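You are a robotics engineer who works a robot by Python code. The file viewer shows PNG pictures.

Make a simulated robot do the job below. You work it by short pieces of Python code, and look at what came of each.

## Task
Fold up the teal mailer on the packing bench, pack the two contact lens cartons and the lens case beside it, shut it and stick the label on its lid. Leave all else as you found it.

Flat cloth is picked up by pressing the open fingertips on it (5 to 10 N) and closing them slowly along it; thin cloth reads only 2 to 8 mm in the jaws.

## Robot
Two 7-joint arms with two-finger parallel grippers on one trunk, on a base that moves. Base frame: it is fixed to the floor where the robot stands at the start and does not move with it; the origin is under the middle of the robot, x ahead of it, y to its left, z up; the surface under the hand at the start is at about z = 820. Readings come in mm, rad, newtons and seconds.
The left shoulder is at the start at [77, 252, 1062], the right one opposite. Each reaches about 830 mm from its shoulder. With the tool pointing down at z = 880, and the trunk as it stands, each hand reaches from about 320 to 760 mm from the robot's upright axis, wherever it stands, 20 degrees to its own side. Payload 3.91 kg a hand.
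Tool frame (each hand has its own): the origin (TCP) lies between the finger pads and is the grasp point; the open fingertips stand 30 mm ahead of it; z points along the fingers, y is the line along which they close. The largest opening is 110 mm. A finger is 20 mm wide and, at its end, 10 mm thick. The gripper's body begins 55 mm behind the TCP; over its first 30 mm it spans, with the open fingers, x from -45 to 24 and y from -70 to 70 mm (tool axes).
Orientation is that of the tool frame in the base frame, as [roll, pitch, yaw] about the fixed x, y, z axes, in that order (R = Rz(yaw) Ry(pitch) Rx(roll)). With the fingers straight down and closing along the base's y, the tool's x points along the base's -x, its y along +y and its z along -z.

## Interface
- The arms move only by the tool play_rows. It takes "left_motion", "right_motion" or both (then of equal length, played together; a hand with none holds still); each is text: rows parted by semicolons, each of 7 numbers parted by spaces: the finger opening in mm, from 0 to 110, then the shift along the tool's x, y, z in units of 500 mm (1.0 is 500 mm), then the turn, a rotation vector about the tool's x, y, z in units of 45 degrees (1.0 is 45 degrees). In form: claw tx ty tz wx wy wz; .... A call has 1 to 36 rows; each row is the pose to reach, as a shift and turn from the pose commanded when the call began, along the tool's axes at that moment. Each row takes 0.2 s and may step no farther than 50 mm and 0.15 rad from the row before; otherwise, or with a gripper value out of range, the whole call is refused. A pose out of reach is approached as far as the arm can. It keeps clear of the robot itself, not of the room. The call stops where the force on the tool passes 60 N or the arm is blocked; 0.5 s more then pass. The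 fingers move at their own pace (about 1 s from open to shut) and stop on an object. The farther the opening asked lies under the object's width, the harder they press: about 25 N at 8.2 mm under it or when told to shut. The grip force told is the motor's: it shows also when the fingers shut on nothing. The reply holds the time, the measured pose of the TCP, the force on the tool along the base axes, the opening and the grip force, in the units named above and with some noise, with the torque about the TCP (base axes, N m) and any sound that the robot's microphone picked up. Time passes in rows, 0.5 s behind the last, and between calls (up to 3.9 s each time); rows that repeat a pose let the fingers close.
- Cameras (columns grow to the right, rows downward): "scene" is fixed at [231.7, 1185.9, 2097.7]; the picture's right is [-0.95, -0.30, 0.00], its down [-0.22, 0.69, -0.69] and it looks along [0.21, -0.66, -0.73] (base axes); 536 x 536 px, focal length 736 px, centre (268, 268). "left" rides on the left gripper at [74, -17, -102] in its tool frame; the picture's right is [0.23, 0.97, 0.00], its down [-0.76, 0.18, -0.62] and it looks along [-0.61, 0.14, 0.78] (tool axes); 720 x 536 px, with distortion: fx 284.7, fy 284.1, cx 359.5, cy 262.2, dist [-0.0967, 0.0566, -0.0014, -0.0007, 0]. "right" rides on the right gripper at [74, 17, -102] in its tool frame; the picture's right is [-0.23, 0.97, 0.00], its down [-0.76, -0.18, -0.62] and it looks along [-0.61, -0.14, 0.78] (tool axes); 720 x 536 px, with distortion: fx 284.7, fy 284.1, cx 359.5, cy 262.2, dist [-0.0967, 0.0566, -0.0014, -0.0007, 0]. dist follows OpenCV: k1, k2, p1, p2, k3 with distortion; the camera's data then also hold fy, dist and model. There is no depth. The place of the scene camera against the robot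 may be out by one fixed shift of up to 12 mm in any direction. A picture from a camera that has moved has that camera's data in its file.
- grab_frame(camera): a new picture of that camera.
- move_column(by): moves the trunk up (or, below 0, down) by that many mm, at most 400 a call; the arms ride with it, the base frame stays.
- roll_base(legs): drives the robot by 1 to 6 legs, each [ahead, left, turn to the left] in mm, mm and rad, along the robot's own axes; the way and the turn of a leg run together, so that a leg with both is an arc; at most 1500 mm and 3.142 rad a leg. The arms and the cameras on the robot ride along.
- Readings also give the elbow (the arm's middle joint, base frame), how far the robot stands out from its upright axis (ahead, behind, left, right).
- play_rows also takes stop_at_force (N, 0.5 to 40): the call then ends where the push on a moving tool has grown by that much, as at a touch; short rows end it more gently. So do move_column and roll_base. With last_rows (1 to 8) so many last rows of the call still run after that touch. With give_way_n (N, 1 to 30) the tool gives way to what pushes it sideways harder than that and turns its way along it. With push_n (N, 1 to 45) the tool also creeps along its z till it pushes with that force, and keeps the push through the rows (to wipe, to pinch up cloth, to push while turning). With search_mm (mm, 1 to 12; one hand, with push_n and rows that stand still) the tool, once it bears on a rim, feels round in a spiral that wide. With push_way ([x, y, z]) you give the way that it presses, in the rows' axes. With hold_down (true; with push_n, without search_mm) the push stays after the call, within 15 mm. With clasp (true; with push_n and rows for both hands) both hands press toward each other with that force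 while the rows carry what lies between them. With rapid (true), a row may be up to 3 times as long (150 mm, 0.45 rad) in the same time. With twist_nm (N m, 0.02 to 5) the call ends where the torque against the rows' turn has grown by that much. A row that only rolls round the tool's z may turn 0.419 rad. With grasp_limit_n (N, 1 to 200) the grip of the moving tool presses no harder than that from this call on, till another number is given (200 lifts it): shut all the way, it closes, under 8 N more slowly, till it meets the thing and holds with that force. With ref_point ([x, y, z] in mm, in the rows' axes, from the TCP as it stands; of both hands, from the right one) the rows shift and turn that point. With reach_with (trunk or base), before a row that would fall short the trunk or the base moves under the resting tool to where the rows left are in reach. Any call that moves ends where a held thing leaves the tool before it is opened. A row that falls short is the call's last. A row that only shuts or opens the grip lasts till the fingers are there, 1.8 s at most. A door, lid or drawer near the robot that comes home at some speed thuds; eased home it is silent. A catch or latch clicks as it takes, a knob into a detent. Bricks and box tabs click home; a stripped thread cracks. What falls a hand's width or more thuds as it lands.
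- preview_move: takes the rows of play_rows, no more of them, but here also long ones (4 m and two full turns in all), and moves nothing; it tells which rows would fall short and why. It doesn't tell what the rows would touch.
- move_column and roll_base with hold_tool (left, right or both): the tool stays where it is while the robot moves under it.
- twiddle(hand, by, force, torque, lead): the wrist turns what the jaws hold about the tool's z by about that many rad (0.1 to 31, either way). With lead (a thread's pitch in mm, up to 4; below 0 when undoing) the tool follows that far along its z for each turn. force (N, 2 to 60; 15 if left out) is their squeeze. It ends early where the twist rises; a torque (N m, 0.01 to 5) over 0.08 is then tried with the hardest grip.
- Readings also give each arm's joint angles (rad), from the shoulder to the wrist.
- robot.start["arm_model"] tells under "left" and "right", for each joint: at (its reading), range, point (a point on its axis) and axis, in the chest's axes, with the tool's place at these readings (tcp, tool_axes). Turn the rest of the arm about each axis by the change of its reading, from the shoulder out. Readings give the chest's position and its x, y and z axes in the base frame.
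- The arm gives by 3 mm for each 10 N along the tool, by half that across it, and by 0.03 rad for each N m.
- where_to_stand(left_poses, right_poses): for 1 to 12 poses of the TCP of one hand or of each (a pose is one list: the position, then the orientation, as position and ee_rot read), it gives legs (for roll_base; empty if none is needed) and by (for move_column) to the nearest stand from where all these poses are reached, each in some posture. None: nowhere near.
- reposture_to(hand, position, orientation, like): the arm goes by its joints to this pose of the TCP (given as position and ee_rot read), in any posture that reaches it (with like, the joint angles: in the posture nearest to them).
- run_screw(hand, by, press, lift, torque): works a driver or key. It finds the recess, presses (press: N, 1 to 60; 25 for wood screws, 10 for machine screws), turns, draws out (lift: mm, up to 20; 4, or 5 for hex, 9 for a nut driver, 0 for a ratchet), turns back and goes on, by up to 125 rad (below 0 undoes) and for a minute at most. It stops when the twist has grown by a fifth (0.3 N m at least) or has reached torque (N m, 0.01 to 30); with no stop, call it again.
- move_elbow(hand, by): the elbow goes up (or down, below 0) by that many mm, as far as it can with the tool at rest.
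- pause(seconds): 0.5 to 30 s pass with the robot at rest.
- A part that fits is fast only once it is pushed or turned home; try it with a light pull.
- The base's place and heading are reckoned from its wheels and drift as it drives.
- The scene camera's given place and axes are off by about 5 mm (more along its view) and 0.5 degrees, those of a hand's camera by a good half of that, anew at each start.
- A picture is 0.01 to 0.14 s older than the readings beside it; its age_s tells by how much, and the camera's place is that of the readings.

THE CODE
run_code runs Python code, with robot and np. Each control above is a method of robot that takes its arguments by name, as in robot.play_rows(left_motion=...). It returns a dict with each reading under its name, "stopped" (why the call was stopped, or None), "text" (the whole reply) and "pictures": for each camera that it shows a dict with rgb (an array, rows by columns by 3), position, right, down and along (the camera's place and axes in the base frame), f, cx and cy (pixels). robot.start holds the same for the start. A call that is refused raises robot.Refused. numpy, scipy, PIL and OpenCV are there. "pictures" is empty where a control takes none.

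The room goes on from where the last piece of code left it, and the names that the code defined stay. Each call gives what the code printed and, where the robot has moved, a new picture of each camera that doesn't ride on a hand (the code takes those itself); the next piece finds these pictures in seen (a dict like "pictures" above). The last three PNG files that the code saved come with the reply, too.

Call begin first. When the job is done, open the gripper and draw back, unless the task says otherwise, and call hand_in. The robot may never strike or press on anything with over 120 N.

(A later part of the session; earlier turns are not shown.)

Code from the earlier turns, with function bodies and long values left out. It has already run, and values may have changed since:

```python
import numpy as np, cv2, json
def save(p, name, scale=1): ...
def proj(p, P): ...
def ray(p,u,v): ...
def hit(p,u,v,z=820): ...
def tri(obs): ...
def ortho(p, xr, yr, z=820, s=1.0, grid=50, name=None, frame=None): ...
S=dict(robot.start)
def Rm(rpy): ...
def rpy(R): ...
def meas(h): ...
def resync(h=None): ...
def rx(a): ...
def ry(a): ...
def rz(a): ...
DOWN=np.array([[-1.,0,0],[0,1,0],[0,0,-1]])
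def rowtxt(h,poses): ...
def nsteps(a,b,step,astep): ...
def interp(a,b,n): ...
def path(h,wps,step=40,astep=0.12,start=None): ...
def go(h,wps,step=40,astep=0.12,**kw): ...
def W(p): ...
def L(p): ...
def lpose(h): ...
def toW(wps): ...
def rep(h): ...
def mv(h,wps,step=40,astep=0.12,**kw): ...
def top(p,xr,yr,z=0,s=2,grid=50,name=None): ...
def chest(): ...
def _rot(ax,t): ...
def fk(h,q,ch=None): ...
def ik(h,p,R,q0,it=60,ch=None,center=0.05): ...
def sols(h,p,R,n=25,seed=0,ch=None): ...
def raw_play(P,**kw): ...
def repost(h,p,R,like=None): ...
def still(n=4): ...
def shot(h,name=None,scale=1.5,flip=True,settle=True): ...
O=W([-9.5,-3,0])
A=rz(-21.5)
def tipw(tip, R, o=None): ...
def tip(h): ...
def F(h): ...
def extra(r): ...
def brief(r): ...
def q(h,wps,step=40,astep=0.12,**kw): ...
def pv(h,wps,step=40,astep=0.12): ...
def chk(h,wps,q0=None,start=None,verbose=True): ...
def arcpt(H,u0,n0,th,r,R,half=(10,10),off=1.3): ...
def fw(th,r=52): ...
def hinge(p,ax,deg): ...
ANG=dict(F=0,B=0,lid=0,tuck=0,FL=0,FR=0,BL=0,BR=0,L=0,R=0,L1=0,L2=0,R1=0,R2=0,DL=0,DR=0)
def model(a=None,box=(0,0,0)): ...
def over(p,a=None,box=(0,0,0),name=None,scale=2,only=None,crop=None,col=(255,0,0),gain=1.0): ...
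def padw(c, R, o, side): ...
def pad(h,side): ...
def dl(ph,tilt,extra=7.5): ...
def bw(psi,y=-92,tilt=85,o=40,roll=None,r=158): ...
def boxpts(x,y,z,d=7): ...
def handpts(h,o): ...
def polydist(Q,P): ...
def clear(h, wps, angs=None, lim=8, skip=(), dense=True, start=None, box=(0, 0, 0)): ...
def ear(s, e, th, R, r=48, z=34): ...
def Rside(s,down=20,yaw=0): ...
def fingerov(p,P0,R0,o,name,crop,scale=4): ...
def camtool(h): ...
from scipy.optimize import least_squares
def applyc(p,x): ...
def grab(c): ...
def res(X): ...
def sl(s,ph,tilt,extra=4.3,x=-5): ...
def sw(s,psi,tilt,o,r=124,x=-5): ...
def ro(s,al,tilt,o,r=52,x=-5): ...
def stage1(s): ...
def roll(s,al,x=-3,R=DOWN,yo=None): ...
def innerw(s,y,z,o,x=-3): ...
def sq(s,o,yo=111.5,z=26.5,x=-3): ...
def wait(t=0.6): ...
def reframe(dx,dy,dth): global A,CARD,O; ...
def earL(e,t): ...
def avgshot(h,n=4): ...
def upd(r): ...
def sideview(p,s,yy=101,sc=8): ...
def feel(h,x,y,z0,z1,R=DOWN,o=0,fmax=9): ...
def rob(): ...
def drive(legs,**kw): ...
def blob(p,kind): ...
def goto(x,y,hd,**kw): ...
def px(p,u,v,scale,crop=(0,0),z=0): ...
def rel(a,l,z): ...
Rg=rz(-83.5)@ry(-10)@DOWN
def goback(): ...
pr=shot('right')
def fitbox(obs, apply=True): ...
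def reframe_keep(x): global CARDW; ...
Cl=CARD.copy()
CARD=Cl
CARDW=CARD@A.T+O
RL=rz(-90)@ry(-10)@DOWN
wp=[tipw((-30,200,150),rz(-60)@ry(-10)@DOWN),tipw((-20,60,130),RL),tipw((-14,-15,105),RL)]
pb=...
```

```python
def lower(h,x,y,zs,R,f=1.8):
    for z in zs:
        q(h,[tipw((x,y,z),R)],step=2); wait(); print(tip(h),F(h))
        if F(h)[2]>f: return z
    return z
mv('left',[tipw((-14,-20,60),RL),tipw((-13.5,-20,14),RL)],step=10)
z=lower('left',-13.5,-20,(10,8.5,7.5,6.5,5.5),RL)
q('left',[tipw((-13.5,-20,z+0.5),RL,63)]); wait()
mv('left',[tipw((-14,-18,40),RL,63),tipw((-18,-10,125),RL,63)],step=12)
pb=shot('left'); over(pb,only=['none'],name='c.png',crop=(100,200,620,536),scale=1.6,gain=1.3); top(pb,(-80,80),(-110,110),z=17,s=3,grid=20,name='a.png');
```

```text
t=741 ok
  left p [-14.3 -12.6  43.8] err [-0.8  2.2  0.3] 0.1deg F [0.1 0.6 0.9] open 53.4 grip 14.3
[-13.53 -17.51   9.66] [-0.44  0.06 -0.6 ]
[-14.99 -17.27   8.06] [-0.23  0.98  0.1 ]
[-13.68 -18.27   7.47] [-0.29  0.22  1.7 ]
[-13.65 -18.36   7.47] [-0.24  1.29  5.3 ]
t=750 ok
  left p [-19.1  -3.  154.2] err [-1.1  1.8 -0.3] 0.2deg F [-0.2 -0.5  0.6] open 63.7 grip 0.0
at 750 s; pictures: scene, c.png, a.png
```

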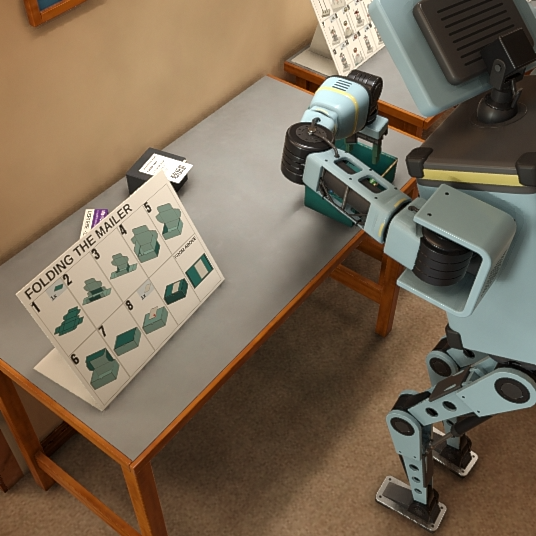

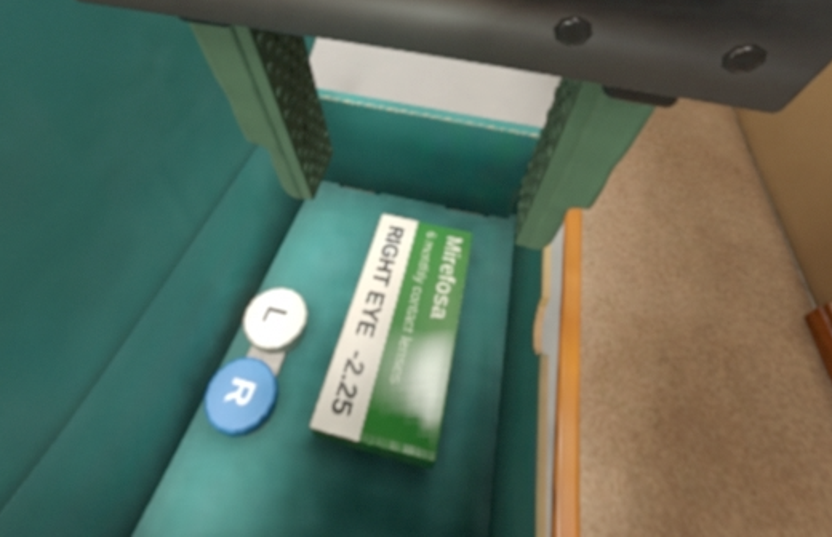

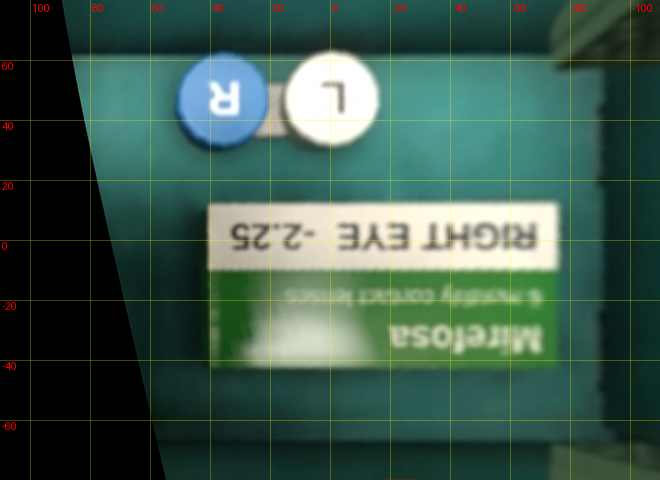

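```python
mv('left',[tipw((-30,180,170),rz(-45)@ry(-10)@DOWN,100),tipw(rel(430,225,180),rz(-8)@ry(-20)@DOWN,110)])
mv('right',[tipw(rel(370,-240,190),DOWN,110)])
goto(-450,1500,-75); 
mv('left',[tipw(rel(470,225,170),rz(rob()[1]-8)@ry(-22)@DOWN,110)])
goto(20,1500,-75); goto(20,1330,-75); rep('left'); rep('right'); print(L(S['left_elbow']))
pb=shot('left','l.png',1.2); top(pb,(200,600),(400,940),z=0,s=1.8,name='a.png');
```

```text
t=753 ok
  left p [-23.2 381.6 207.8] err [-1.5  2.2 -0.4] 0.3deg F [ 0.2 -0.9  0.6] open 109.9 grip 0.1
t=754 ok
  right p [-76.8 -84.5 222.6] err [-1.7  2.   2.6] 0.1deg F [-0.3  0.1  0.5] open 110.0 grip 0.0
t=770 ok (array([-458.38, 1500.57]), np.float64(-76.56781500490195)) [449.0, 280.0, 591.0, 587.0]
t=770 ok
  left p [-129.3 1108.2  196.2] err [ 2.1  1.3 -1.6] 0.3deg F [ 0.5 -0.  -0.4] open 109.9 grip 0.1
t=775 ok (array([   8.11, 1498.06]), np.float64(-74.67705428097021)) [484.0, 280.0, 583.0, 587.0]
t=777 ok (array([  15.84, 1337.27]), np.float64(-74.67705428097021)) [484.0, 280.0, 583.0, 586.0]
  left p [358.  955.1 197.4] err [0. 0. 0.] 0.0deg F [-0.4  0.6  0.1] open 109.9 grip 0.0
  right p [-113.4  916.6  219.7] err [0. 0. 0.] 0.0deg F [-0.3  0.1  0.2] open 110.0 grip 0.1
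[ 578.58 1225.82  408.  ]
at 778 s; pictures: scene, l.png, a.png
```

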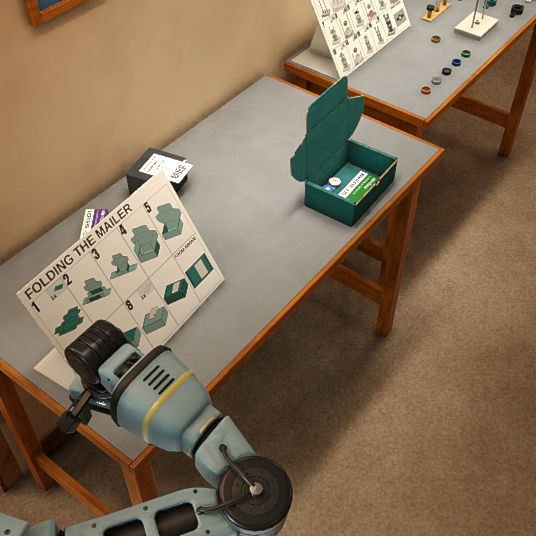

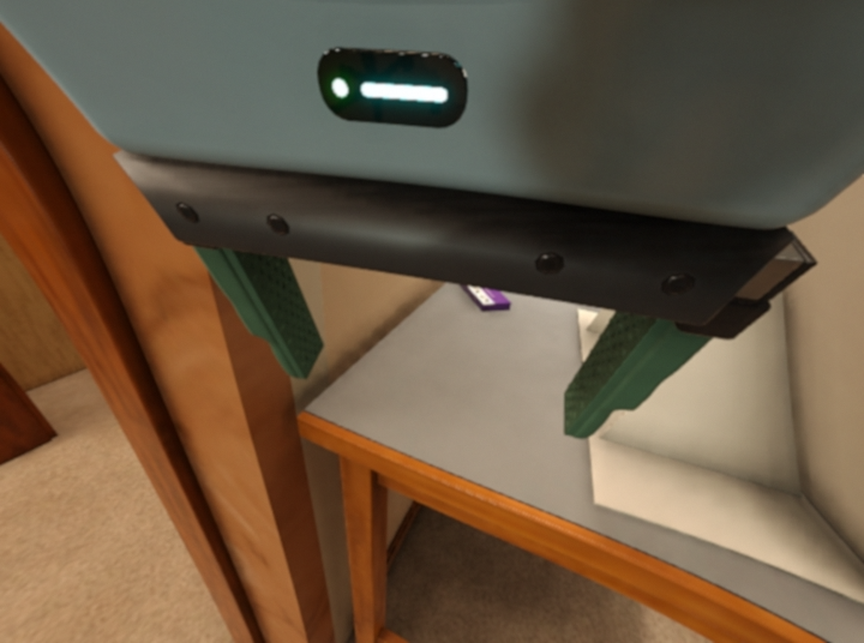

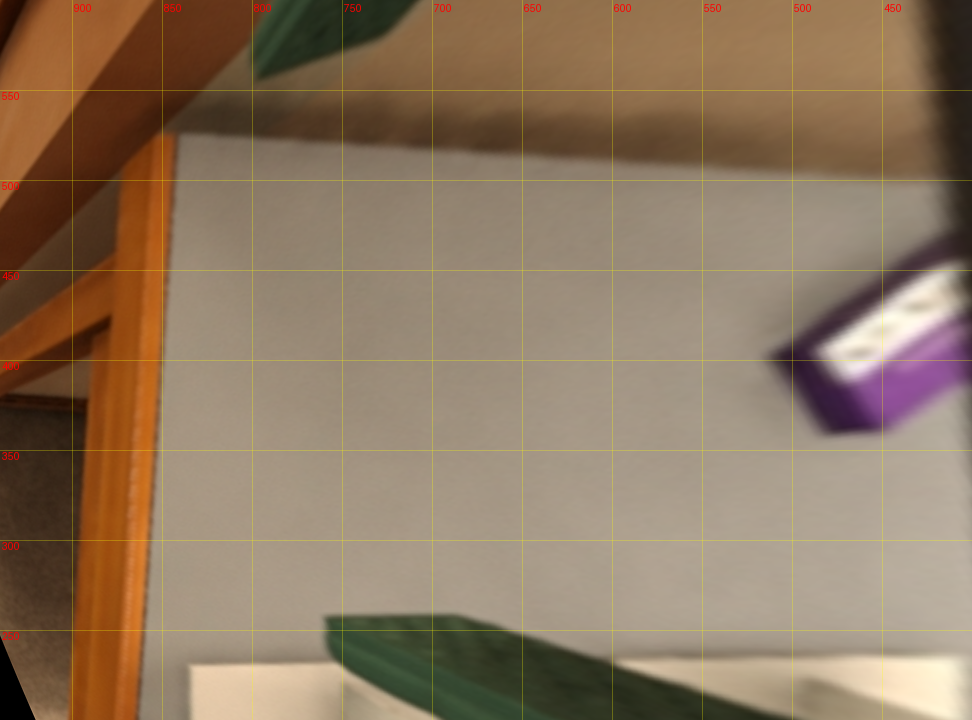

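```python
Rg=rz(-54)@ry(-28)@DOWN
wp=[tipw((385,715,120),Rg,100)]
chk('left',wp)
if pv('left',wp):
    mv('left',wp,step=20); print(L(S['left_elbow']))
    goto(22,1200,rob()[1]); rep('left'); print(L(S['left_elbow']))
    pb=shot('left','l.png',1.2); top(pb,(330,520),(370,540),z=14.5,s=3.5,grid=10,name='a.png')
```

```text
rows 8 maxerr 0.0 margin,joint,row (np.float64(0.37), 4, 0) q [ 1.86  0.41 -1.56  1.22  1.04 -1.34  1.24] elbow [ 458.92 1075.72  333.18]
preview: every row is in reach
t=781 ok
  left p [376.4 725.4 145.2] err [-0.3 -1.  -1.3] 0.3deg F [-0.1 -0.6  0.6] open 100.1 grip 0.0
[ 455.49 1072.2   373.2 ]
t=783 ok (array([  27.32, 1203.27]), np.float64(-74.79164583999638)) [723.0, 280.0, 429.0, 587.0]
  left p [382.  591.4 145.4] err [0. 0. 0.] 0.0deg F [-0.2  0.   0.5] open 100.1 grip 0.0
[461.87 934.33 375.1 ]
at 783 s; pictures: scene, l.png, a.png
```

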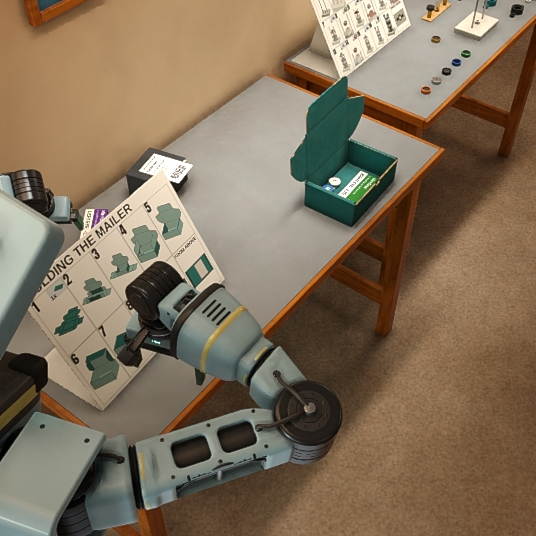

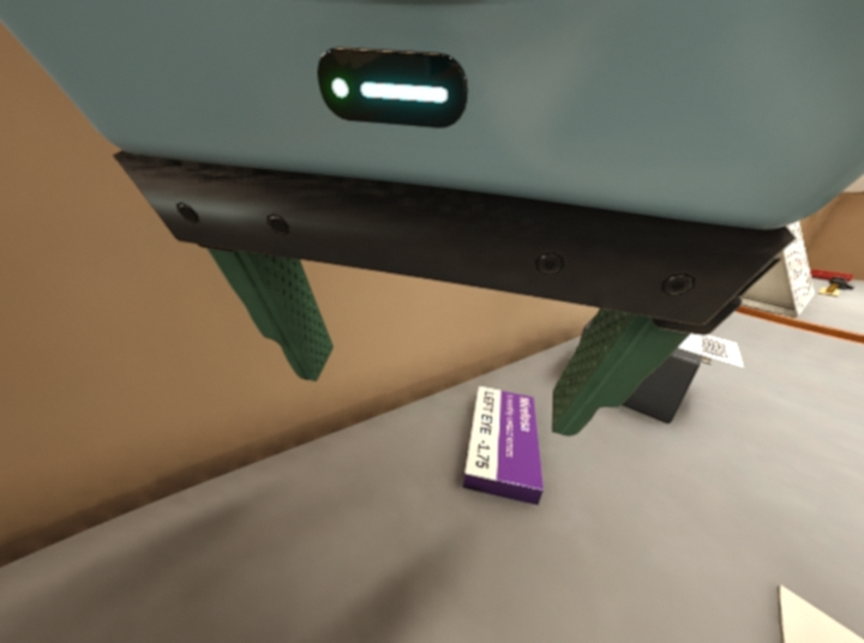

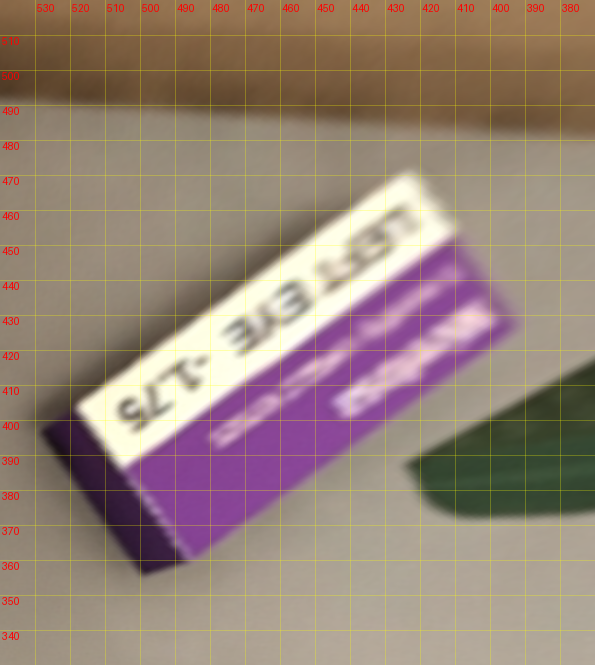

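```python
Rg=rz(-54.9)@ry(-28)@DOWN
wp=[tipw((425,550,75),Rg,90)]
chk('left',wp)
if pv('left',wp):
    mv('left',wp,step=15); print(L(S['left_elbow']))
    if L(S['left_elbow'])[0]<455:
        goto(8,1112,rob()[1]); rep('left'); print(L(S['left_elbow']))
        pb=shot('left'); top(pb,(330,520),(370,540),z=14.5,s=3.5,grid=10,name='a.png')
        chk('left',[tipw((418,452,7),Rg,80)]); pv('left',[tipw((418,452,7),Rg,80)])
```

```text
rows 3 maxerr 0.0 margin,joint,row (np.float64(0.74), 2, 2) q [ 1.82  0.34 -1.64  0.96  1.1  -1.16  1.1 ] elbow [445.18 928.54 319.54]
preview: every row is in reach
t=784 ok
  left p [418.1 558.7 100.9] err [ 1.2 -2.9 -0.6] 0.3deg F [ 0.4 -0.4 -0.3] open 90.2 grip 0.0
[439.6  922.82 339.5 ]
t=788 stopped in leg 1: the robot was blocked (the scanner: something stands in the base's way); the  (array([  13.18, 1154.16]), np.float64(-74.79164583999638)) [760.0, 280.0, 404.0, 587.0]
  >> stops so far: 1
  left p [407.7 512.4 102.7] err [0. 0. 0.] 0.0deg F [-0.4 -0.  -0.3] open 90.2 grip 0.1
[430.64 877.73 338.4 ]
rows 3 maxerr 23.0 margin,joint,row (np.float64(0.39), 4, 1) q [ 1.7   0.08 -1.65  0.43  1.18 -0.95  0.87] elbow [352.57 856.91 278.49]
preview: left hand would fall short: row 3 (row 3: the arm is stretched; short by 21.0 mm and 0.0 rad; the last pose is in reach with the trunk moved by -50.0 mm; with reach_with the robot looks for a place from which the rows are in reach)
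at 788 s; pictures: scene, a.png
```

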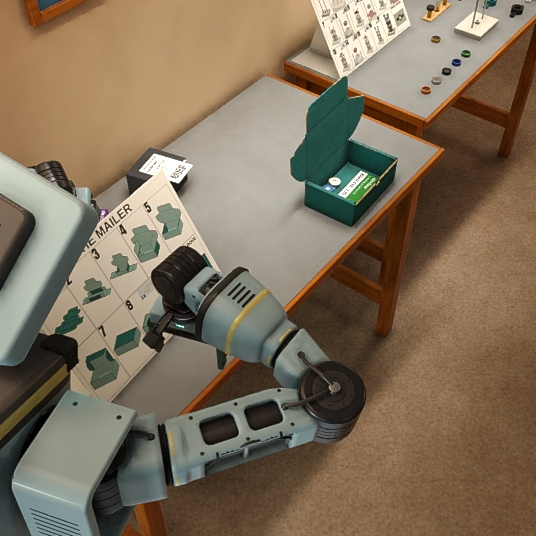

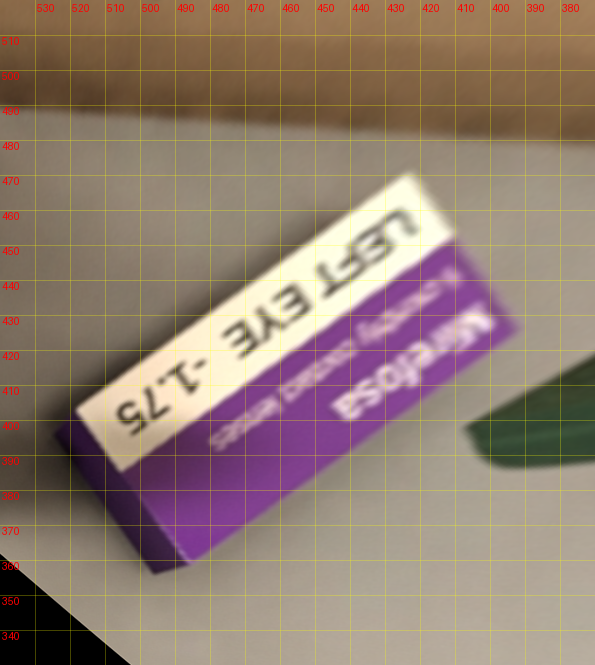

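```python
mv('left',[tipw((408,475,55),Rg,84)],step=10); print(L(S['left_elbow']))
r=robot.move_column(by=-60,hold_tool='both'); upd(r); resync(); print(brief(r),L(S['chest position']),L(S['left_elbow'])); extra(r)
wp=[tipw((411,463,30),Rg,80),tipw((415,456.5,7),Rg,80)]
chk('left',wp)
if pv('left',wp):
    mv('left',wp,step=8); wait(); print(tip('left'),F('left'))
    pb=shot('left'); over(pb,only=['none'],name='c.png',crop=(150,200,570,536),scale=1.6)
```

```text
t=790 ok
  left p [399.3 486.9  80.2] err [-0.6  0.4 -1.3] 0.3deg F [ 0.4 -0.4 -0.1] open 84.1 grip 0.0
  >> stops so far: 1
[382.16 857.27 317.5 ]
t=791 ok [  26.42 1103.3   305.6 ] [427.19 854.32 291.4 ]
  >> stops so far: 1
rows 2 maxerr 0.0 margin,joint,row (np.float64(0.59), 2, 1) q [ 1.94  0.19 -1.64  0.67  1.16 -1.1   0.96] elbow [392.73 843.62 249.93]
preview: every row is in reach
t=794 ok
  left p [407.  468.6  31.7] err [ 0.1  0.6 -1.8] 0.2deg F [-0.3 -0.2  0.1] open 80.1 grip 0.1
  >> stops so far: 1
  >> stops so far: 1
[415.15 457.     5.44] [0.63 0.64 0.  ]
at 795 s; pictures: scene, c.png
```

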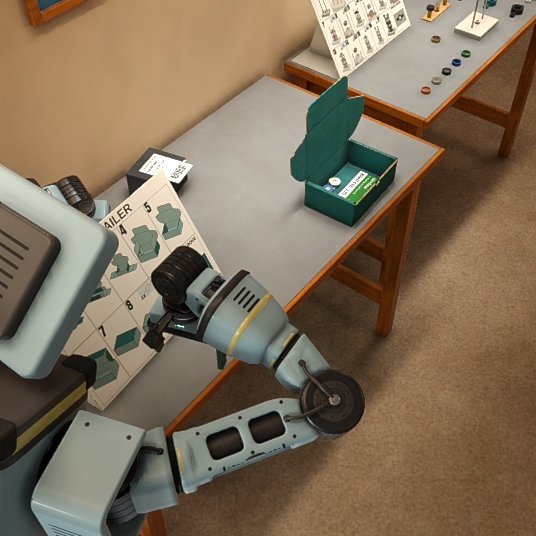

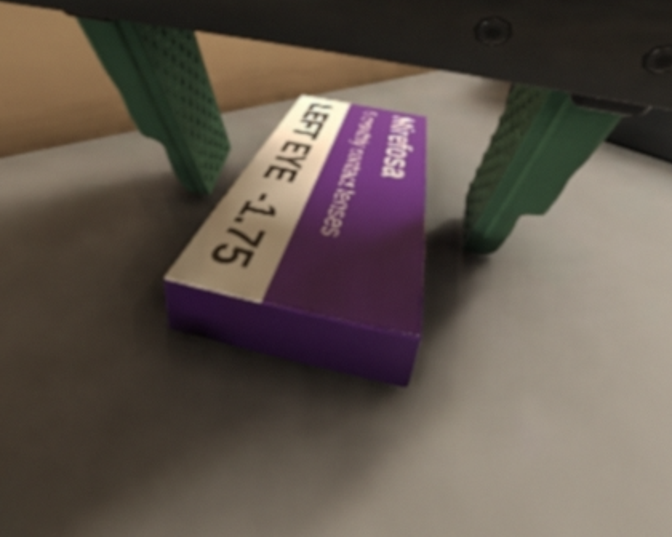

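```python
def extra(r):
    known=('time','left_','right_','trunk travel','robot x','stands out','chest','stopped in','stops so far','heard')
    for l in r['text'].split('\n'):
        if not l.startswith(known) and 'joints allow' not in l: print('  >>',l[:230])
q('left',[tipw((415.3,456,8),Rg,66)],grasp_limit_n=14); q('left',[tipw((415.3,456,8),Rg,35)],grasp_limit_n=14); wait(1); rep('left')
mv('left',[tipw((413,456,40),Rg,35),tipw((405,456,90),Rg,35)],step=8); print(L(S['left_elbow']))
pb=shot('left'); over(pb,only=['none'],name='c.png',crop=(150,200,570,536),scale=1.4)
if S['left_opening']>50:
    (cx,cy),ch=rob(); goto(cx-15,1420,ch)
    r=robot.move_column(by=60); upd(r); resync(); rep('left'); print(L(S['chest position']))
```

```text
left p [407.7 469.   34.1] err [ 0.5  1.5 -0.4] 0.3deg F [-0.4 -0.1 -0.2] open 53.5 grip 13.8
t=800 ok
  left p [398.3 466.9 115.1] err [ 1.4 -0.6 -1.4] 0.3deg F [ 0.1  0.3 -0.1] open 53.5 grip 13.6
[403.65 843.75 302.4 ]
t=803 ok (array([  -6.34, 1414.03]), np.float64(-75.0781247375618)) [794.0, 298.0, 367.0, 586.0]
  left p [381.7 730.2 172.5] err [0. 0. 0.] 0.0deg F [ 0.9 -0.  -0.3] open 53.5 grip 13.7
[   6.14 1382.8   373.1 ]
at 804 s; pictures: scene, c.png
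```

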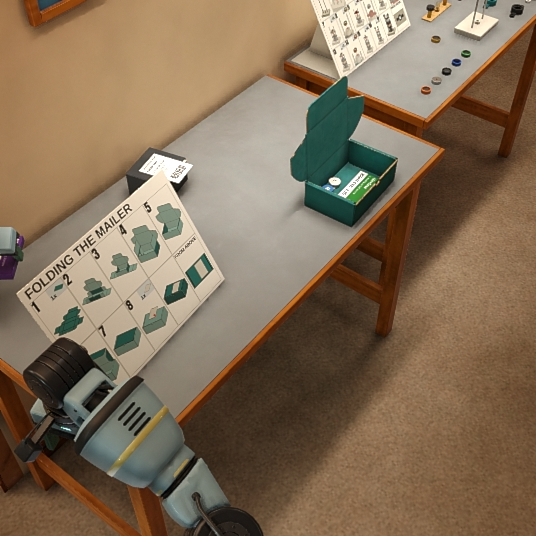

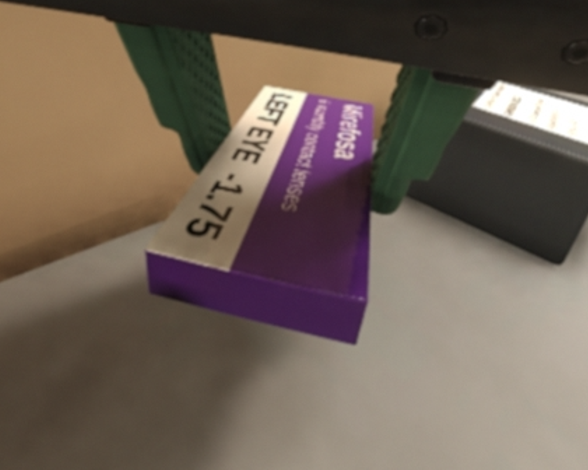

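```python
(cx,cy),ch=rob(); goto(cx,1570,ch)
mv('left',[tipw(rel(470,230,180),rz(ch-8)@ry(-28)@DOWN)],step=20)
goto(-470,1520,-3); goto(-500,130,-2)
rep('left'); rep('right')
pr=shot('right'); over(pr,name='b.png',crop=(0,200,720,536),scale=2);
```

```text
t=806 ok (array([  -2.09, 1563.41]), np.float64(-74.73435006048331)) [794.0, 280.0, 327.0, 574.0]
t=810 ok
  left p [ 341.5 1185.   207.3] err [-0.3  0.4  0.8] 0.3deg F [ 0.  -0.1 -0.6] open 53.5 grip 14.0
t=818 ok (array([-465.15, 1523.83]), np.float64(-2.7708509920519013)) [483.0, 280.0, 572.0, 573.0]
t=830 ok (array([-485.65,  171.09]), np.float64(-1.6822311813033366)) [483.0, 280.0, 571.0, 574.0]
  left p [-22.3 389.5 206.9] err [0. 0. 0.] 0.0deg F [-0.5  0.9 -0.7] open 53.4 grip 14.3
  right p [-119.6  -80.9  281.1] err [0. 0. 0.] 0.0deg F [-0.5  0.3  0.1] open 110.0 grip 0.0
at 831 s; pictures: scene, b.png
```

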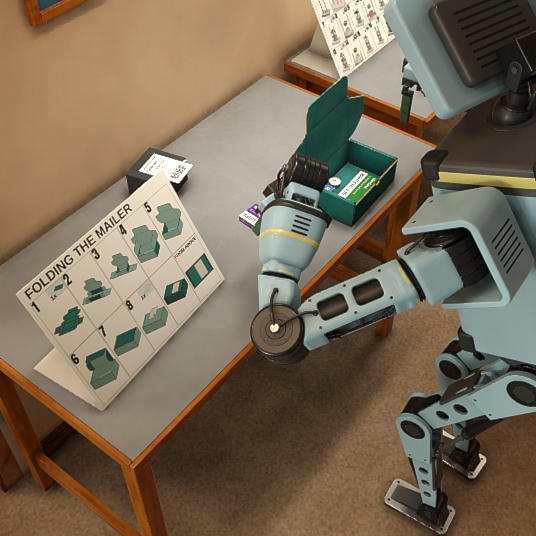

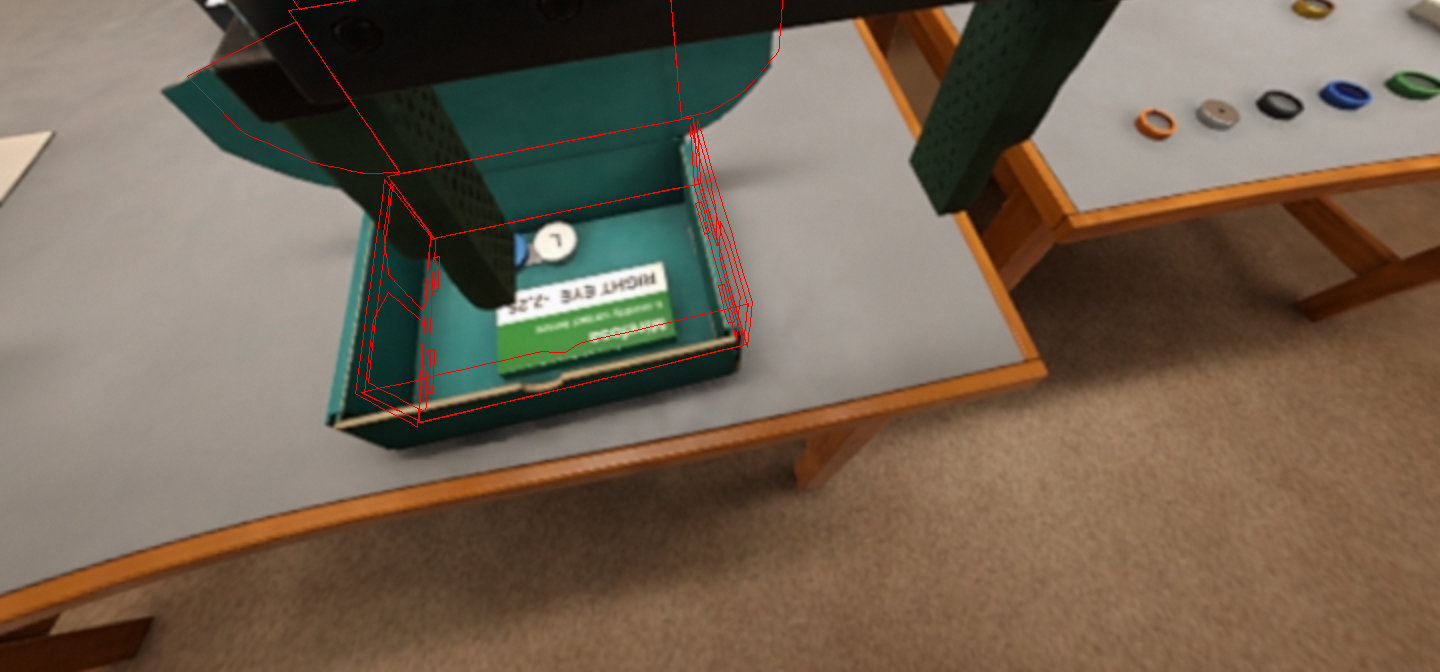

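```python
fitbox([(pr,335,426,2,(0,200),(-70.5,106,76)),(pr,737,338,2,(0,200),(-70.5,-106,76)),(pr,685,203,2,(0,200),(67,-101,2.5)),(pr,543,385,2,(0,200),(-70.5,0,71))])
CARD=Cl; CARDW=CARD@A.T+O
mv('right',[tipw((-90,-260,200),DOWN,110)])
RL=rz(-90)@ry(-28)@DOWN
wp=[tipw((-30,200,150),rz(-50)@ry(-28)@DOWN),tipw((-20,60,130),RL),tipw((-14,-12,105),RL)]
clear('left',[(a,b,54) for a,b,c in wp]+[tipw((-13,-13,24),RL,64)],lim=10); chk('left',wp+[tipw((-11,-18,24),RL)])
if pv('left',wp+[tipw((-11,-18,24),RL)]):
    mv('left',wp,step=25); pb=shot('left'); over(pb,name='c.png',crop=(100,200,620,536),scale=2,gain=1.3); top(pb,(-80,80),(-110,110),z=17,s=3,grid=20,name='a.png');
```

```text
fit [-15.6   10.58  -0.85] res [ 0.29 -0.23  0.41  0.32 -0.23 -1.34 -0.57  0.73]
t=832 ok
  right p [ -89.4 -258.5  227.9] err [ 0.6  1.5 -2.1] 0.3deg F [-0.1  0.8  0.7] open 110.0 grip 0.1
clear: {'finger-F': (8.5, 3)}
rows 17 maxerr 0.0 margin,joint,row (np.float64(0.21), 4, 0) q [ 1.55  0.03 -1.49  1.37  1.28 -1.08 -0.27] elbow [-108.78  377.74  234.53]
preview: every row is in reach
t=836 ok
  left p [-14.2   2.9 133.2] err [-0.2  0.9  1.7] 0.4deg F [ 0.2  0.2 -0.7] open 53.4 grip 13.9
at 837 s; pictures: scene, c.png, a.png
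```

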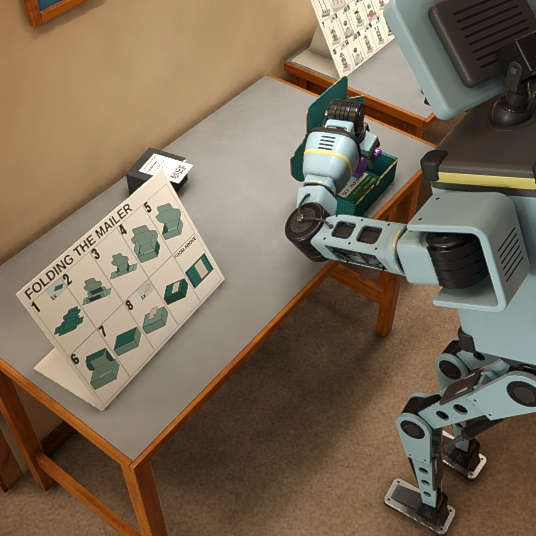

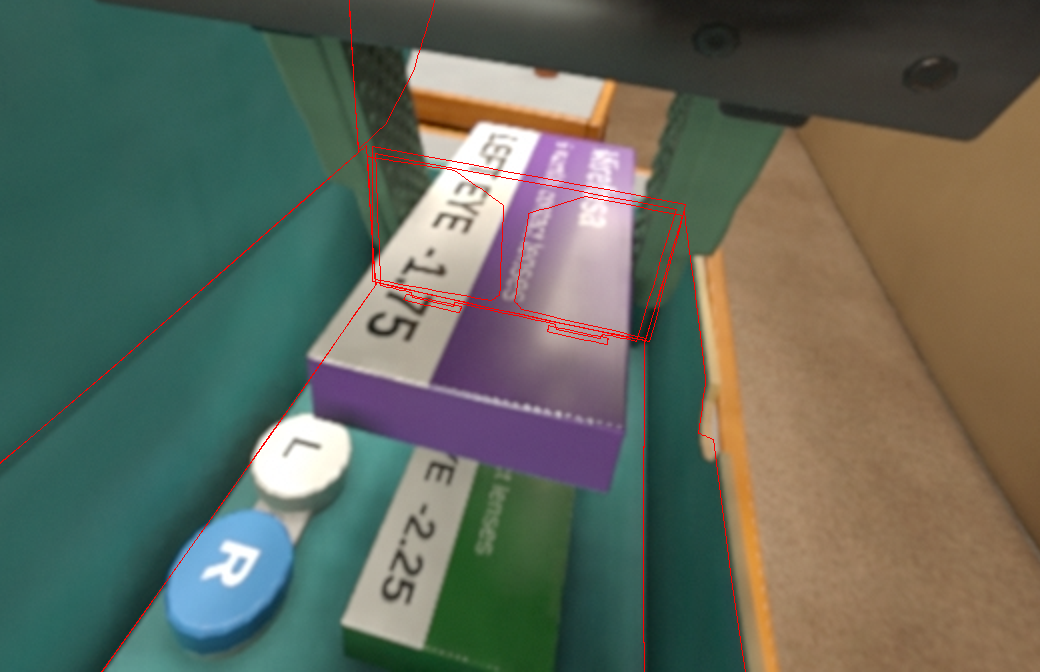

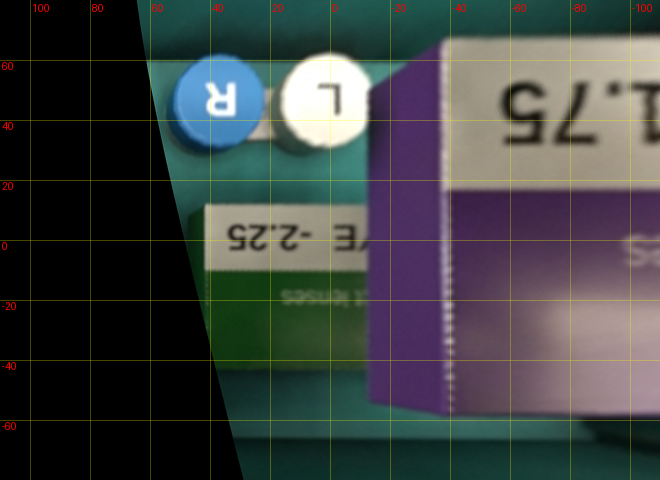

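```python
mv('left',[tipw((-13,-12,60),RL),tipw((-13,-12,31),RL)],step=10)
z=lower('left',-13,-12,(27,25.5,24.5,23.5,22.5,21.5),RL)
q('left',[tipw((-13,-12,z+0.7),RL,64)]); wait()
mv('left',[tipw((-14,-8,50),RL,64),tipw((-18,0,125),rz(-90)@ry(-10)@DOWN,64)],step=12)
pb=shot('left'); over(pb,only=['none'],name='c.png',crop=(100,200,620,536),scale=1.6,gain=1.3); top(pb,(-80,80),(-110,110),z=31,s=3,grid=20,name='a.png');
```

```text
t=839 ok
  left p [-13.3   2.7  57.7] err [-0.3  0.7  0.2] 0.4deg F [-0.2 -0.2 -0.5] open 53.4 grip 13.7
[-13.33 -11.27  28.07] [-0.2   0.25 -0.4 ]
[-12.61 -12.08  26.17] [ 0.41  0.04 -0.4 ]
[-12.26 -12.16  25.27] [ 0.32 -0.31 -0.1 ]
[-12.11 -12.13  25.07] [0.68 0.46 3.2 ]
t=847 ok
  left p [-18.2   4.9 153.6] err [-0.2 -0.3 -0.9] 0.2deg F [-0.3  0.8  0.4] open 63.5 grip 0.0
at 848 s; pictures: scene, c.png, a.png
```

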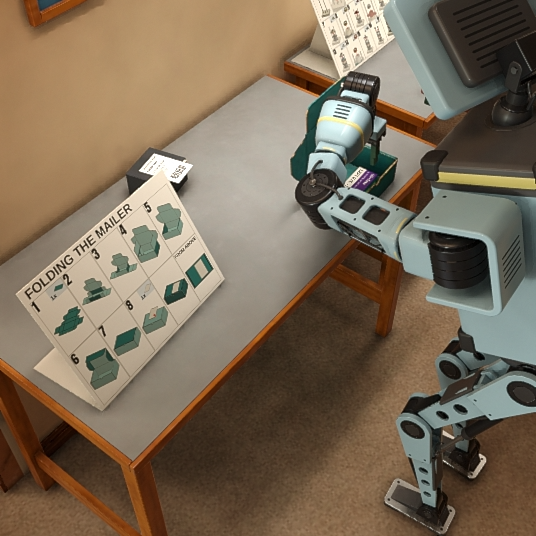

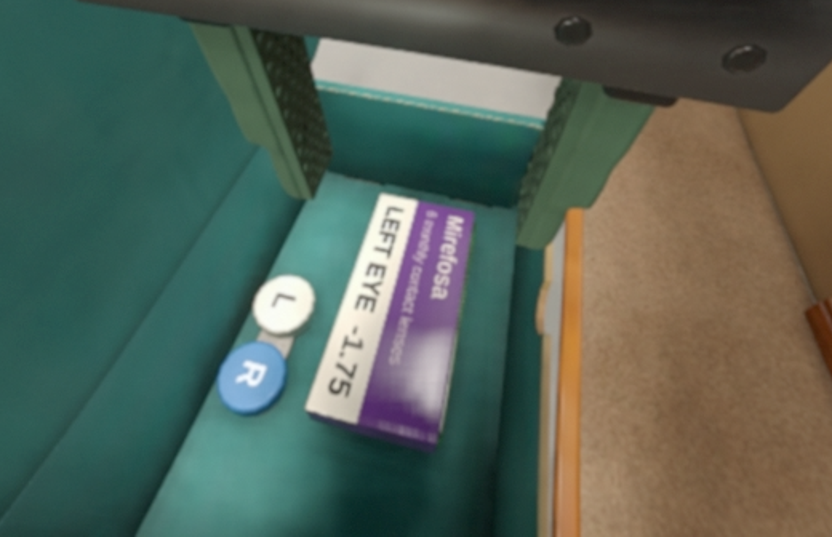

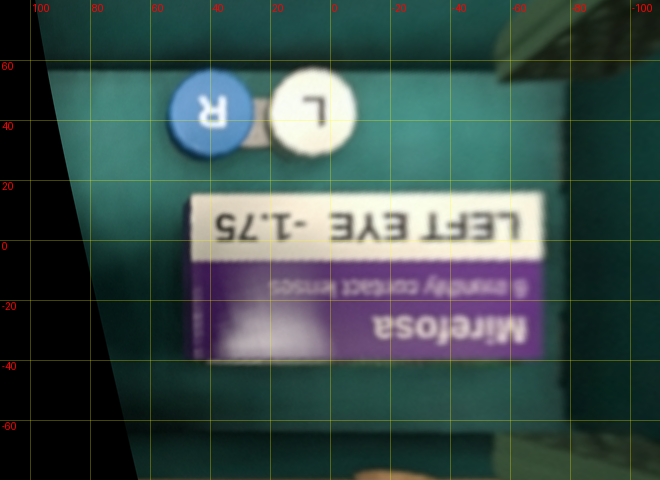

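```python
mv('left',[tipw((-40,200,190),rz(-45)@ry(-10)@DOWN,80),tipw((-50,330,200),DOWN,80)])
mv('right',[tipw((-70,-200,200),DOWN,80)])
goto(-430,10,0)
mv('right',[tipw((-40,-120,190),DOWN,110)])
pr=shot('right'); over(pr,name='b.png',crop=(0,200,720,536),scale=2);
```

```text
t=851 ok
  left p [-50.8 329.7 229.3] err [-0.8 -0.3 -0.7] 0.2deg F [-0.8  0.   0. ] open 79.6 grip 0.1
t=852 ok
  right p [ -69.6 -198.4  228.9] err [ 0.4  1.6 -1.1] 0.4deg F [ 0.9  0.  -0.3] open 80.1 grip 0.1
t=854 ok (array([-430.46,    9.6 ]), np.float64(0.3119171081194807)) [464.0, 280.0, 536.0, 629.0]
t=856 ok
  right p [ -38.4 -119.9  219.6] err [ 1.6  0.1 -0.4] 0.2deg F [-0.1 -0.   0.5] open 110.2 grip 0.1
at 856 s; pictures: scene, b.png
```

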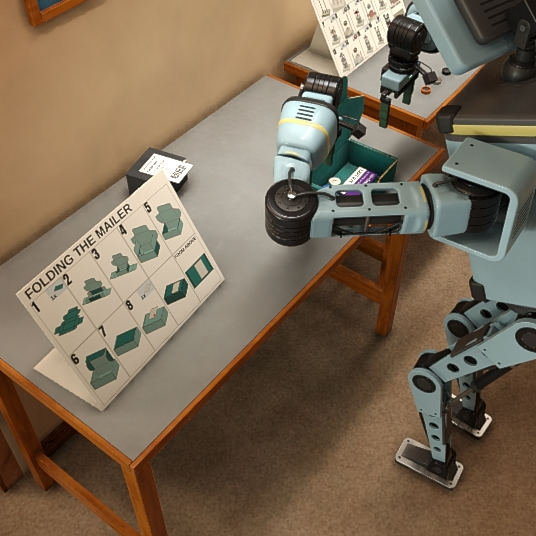

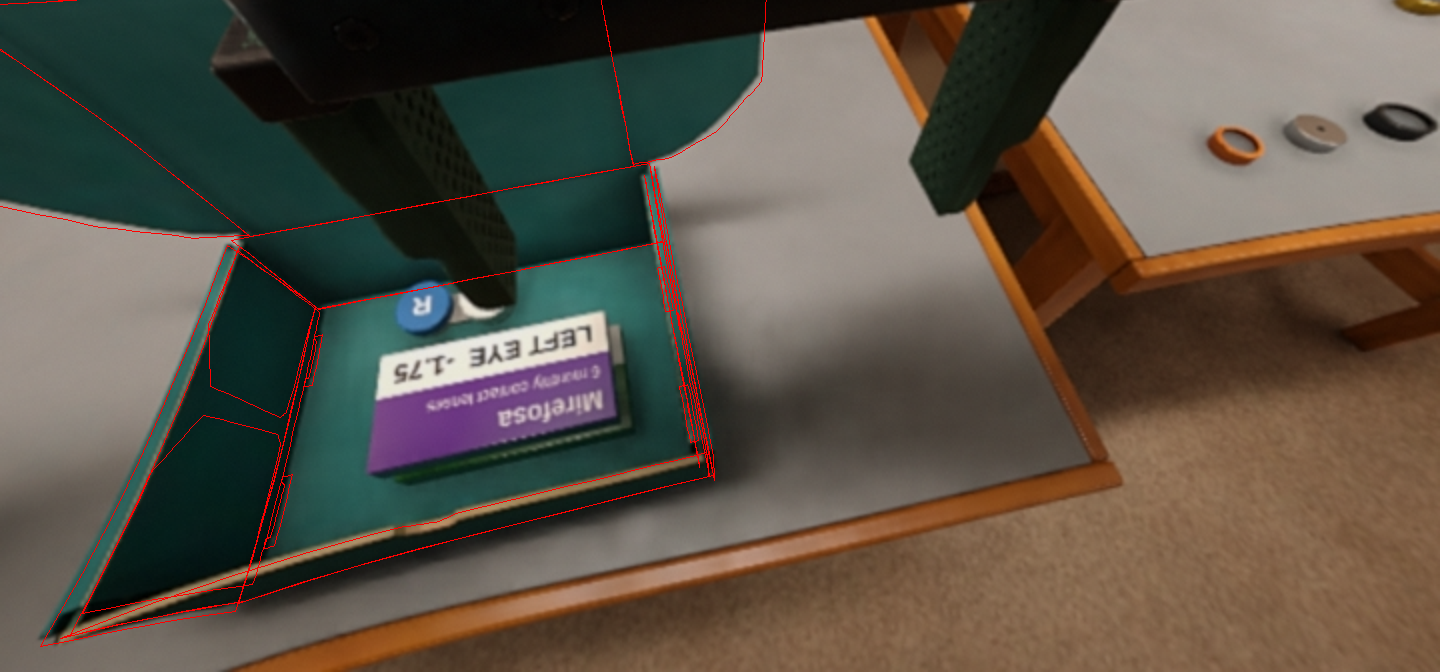

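```python
def lidpt(u,y,a=None,n=0):
    a={**ANG,**(a or {})}; b=np.radians(a['B']); H=np.array([68.5+78*np.cos(b),y,1.3+78*np.sin(b)]); t=np.radians(a['B']+a['lid'])
    return H+u*np.array([np.cos(t),0,np.sin(t)])+n*np.array([np.sin(t),0,-np.cos(t)])
def tuckpt(w,y,a=None,n=0):
    a={**ANG,**(a or {})}; t=np.radians(a['B']+a['lid']+a['tuck'])
    return lidpt(132,y,a)+w*np.array([np.cos(t),0,np.sin(t)])+n*np.array([np.sin(t),0,-np.cos(t)])
def tgrip(s,tk,o,y=62,w=46,down=8,lid=0):
    a=dict(tuck=tk,lid=lid); ang=ANG['B']+lid+tk-90
    return tipw(tuckpt(w,s*y,a),ry(-ang)@Rside(s,down),o)
appr=[tipw((-20,240,220),rx(-45)@DOWN,60),tipw((30,200,260),rx(-82)@DOWN,50),tipw((50,190,260),Rside(1,8),40),tgrip(1,0,40,y=130)]
fold=[tgrip(1,t,3) for t in range(0,106,7)]
clear('left',appr+[tgrip(1,0,40)],skip=['tuck']); clear('left',fold,[dict(tuck=t) for t in range(0,106,7)],skip=['tuck'],lim=10)
chk('left',appr+fold); pv('left',appr+fold)
R56=rx(56)@DOWN
hw=[tipw((-35,-150,130),R56,0),tipw((-35,-99.5,95),R56,0)]
clear('right',hw,dict(tuck=100)); chk('right',hw); pv('right',hw)
```

```text
clear: {}
clear: {'body-DL': (7.0, 15)}
rows 43 maxerr 0.0 margin,joint,row (np.float64(0.37), 5, 10) q [ 0.67  0.36 -0.25  1.9   1.8  -1.11  0.34] elbow [-263.12  372.01   71.75]
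preview: every row is in reach
clear: {}
rows 10 maxerr 0.0 margin,joint,row (np.float64(0.31), 4, 2) q [ 1.17  1.05 -1.12  2.08  1.87 -0.8   0.64] elbow [-234.88 -516.02  241.07]
preview: every row is in reach
at 856 s; pictures: scene
```

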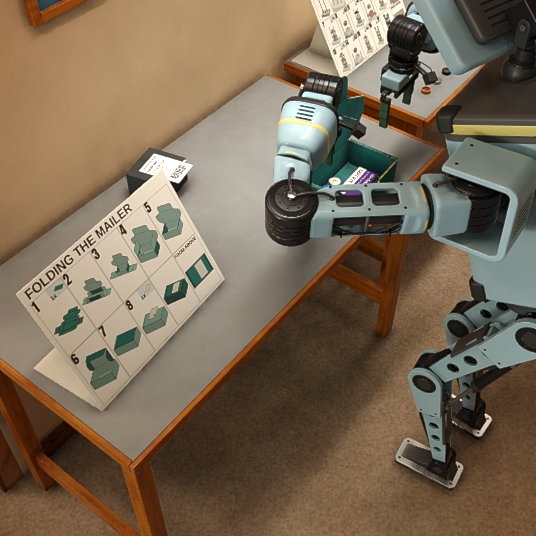

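```python
mv('right',hw,step=25)
for z in (89,86,84,82,80):
    q('right',[tipw((-35,-99.5,z),R56,0)],step=3); wait(); print(tip('right'),F('right'))
    if F('right')[2]>8: break
mv('left',appr,step=25); print(L(S['left_elbow']))
pb=shot('left'); over(pb,name='c.png',crop=(100,150,620,536),scale=2,gain=1.3);
```

```text
t=859 ok
  right p [ -35.  -125.1  112.7] err [ 0.  -0.7  0.9] 0.2deg F [ 0.2 -0.  -0.8] open 0.0 grip 18.8
[ -35.27 -100.38   88.63] [ 0.46  0.49 -0.1 ]
[ -36.25 -100.62   87.33] [ 0.68 -0.71 -0.1 ]
[-33.76 -98.7   84.9 ] [-0.56 -0.2   3.3 ]
[-34.94 -98.43  84.03] [-0.73 -1.22  6.9 ]
[-34.55 -99.29  84.8 ] [-0.82 -0.08 12.1 ]
t=872 ok
  left p [ 81.5 159.1 261. ] err [-0.6 -0.6 -0.1] 0.2deg F [-0.4 -0.   0.3] open 39.6 grip 0.0
[-181.61  502.49  245.7 ]
at 872 s; pictures: scene, c.png
```

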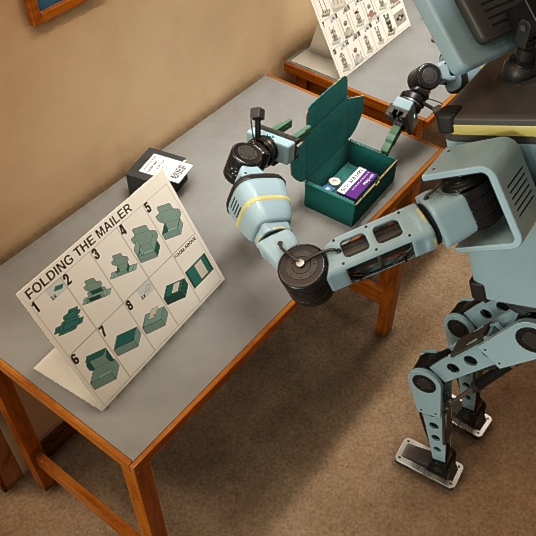

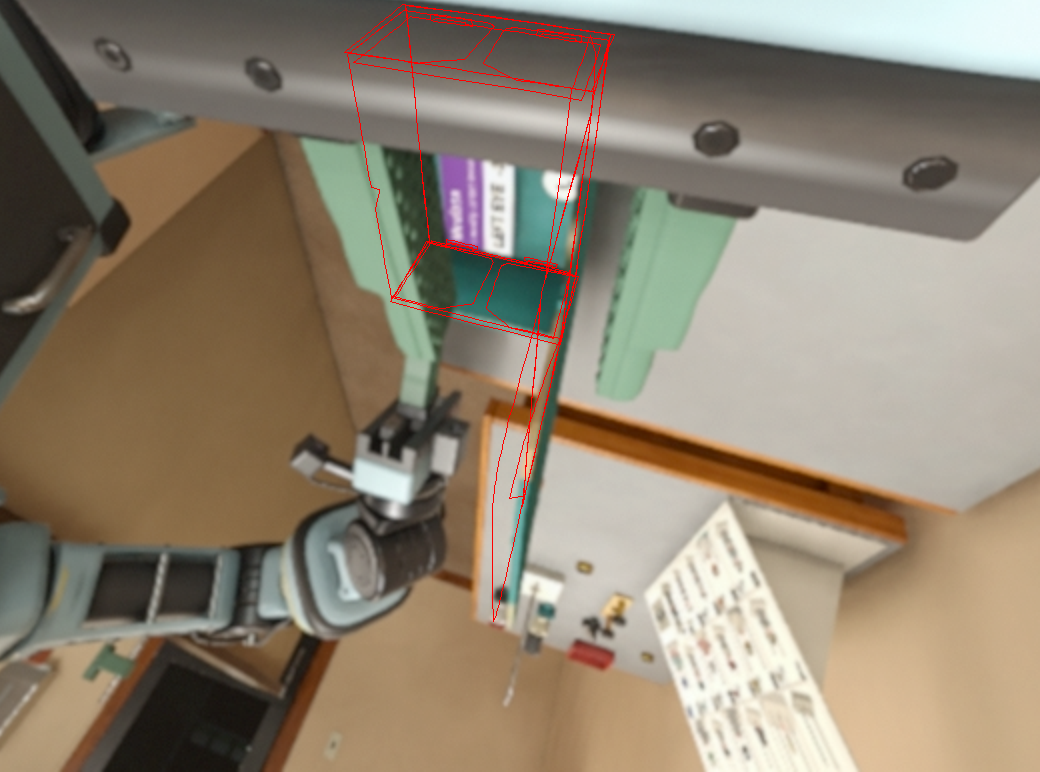

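```python
q('left',[tgrip(1,0,40,lid=-1.5)],step=12)
q('left',[tgrip(1,0,12,lid=-1.5)],grasp_limit_n=22); q('left',[tgrip(1,0,0,lid=-1.5)],grasp_limit_n=22); wait(); rep('left')
for grp in ([7,14,21,28,35],[42,49,56,63,70],[77,84,91,96,101]):
    q('left',[tgrip(1,t,0) for t in grp],step=8,astep=0.07); wait(); print(grp[-1],F('left'),A.T@S['left_ft_torque'],S['left_opening'],F('right'))
    if np.linalg.norm(F('left'))>12: break
pb=shot('left'); over(pb,dict(tuck=grp[-1]),name='c.png',crop=(100,150,620,536),scale=2,gain=1.3);
```

```text
left p [ 86.1  93.5 259.7] err [-0.7  1.8 -1.1] 0.2deg F [ 0.1 -0.7  1.4] open 2.3 grip 24.7
35 [-0.83  0.23  0.5 ] [-0.06  0.3   0.01] 2.3 [-0.05 -0.44 11.1 ]
70 [-0.1   1.45  1.7 ] [-0.08  0.1  -0.05] 2.3 [-0.98 -1.1  11.8 ]
101 [-1.07  1.21  2.6 ] [ 0.05  0.06 -0.05] 2.3 [-0.8  -1.03 12.4 ]
at 886 s; pictures: scene, c.png
```

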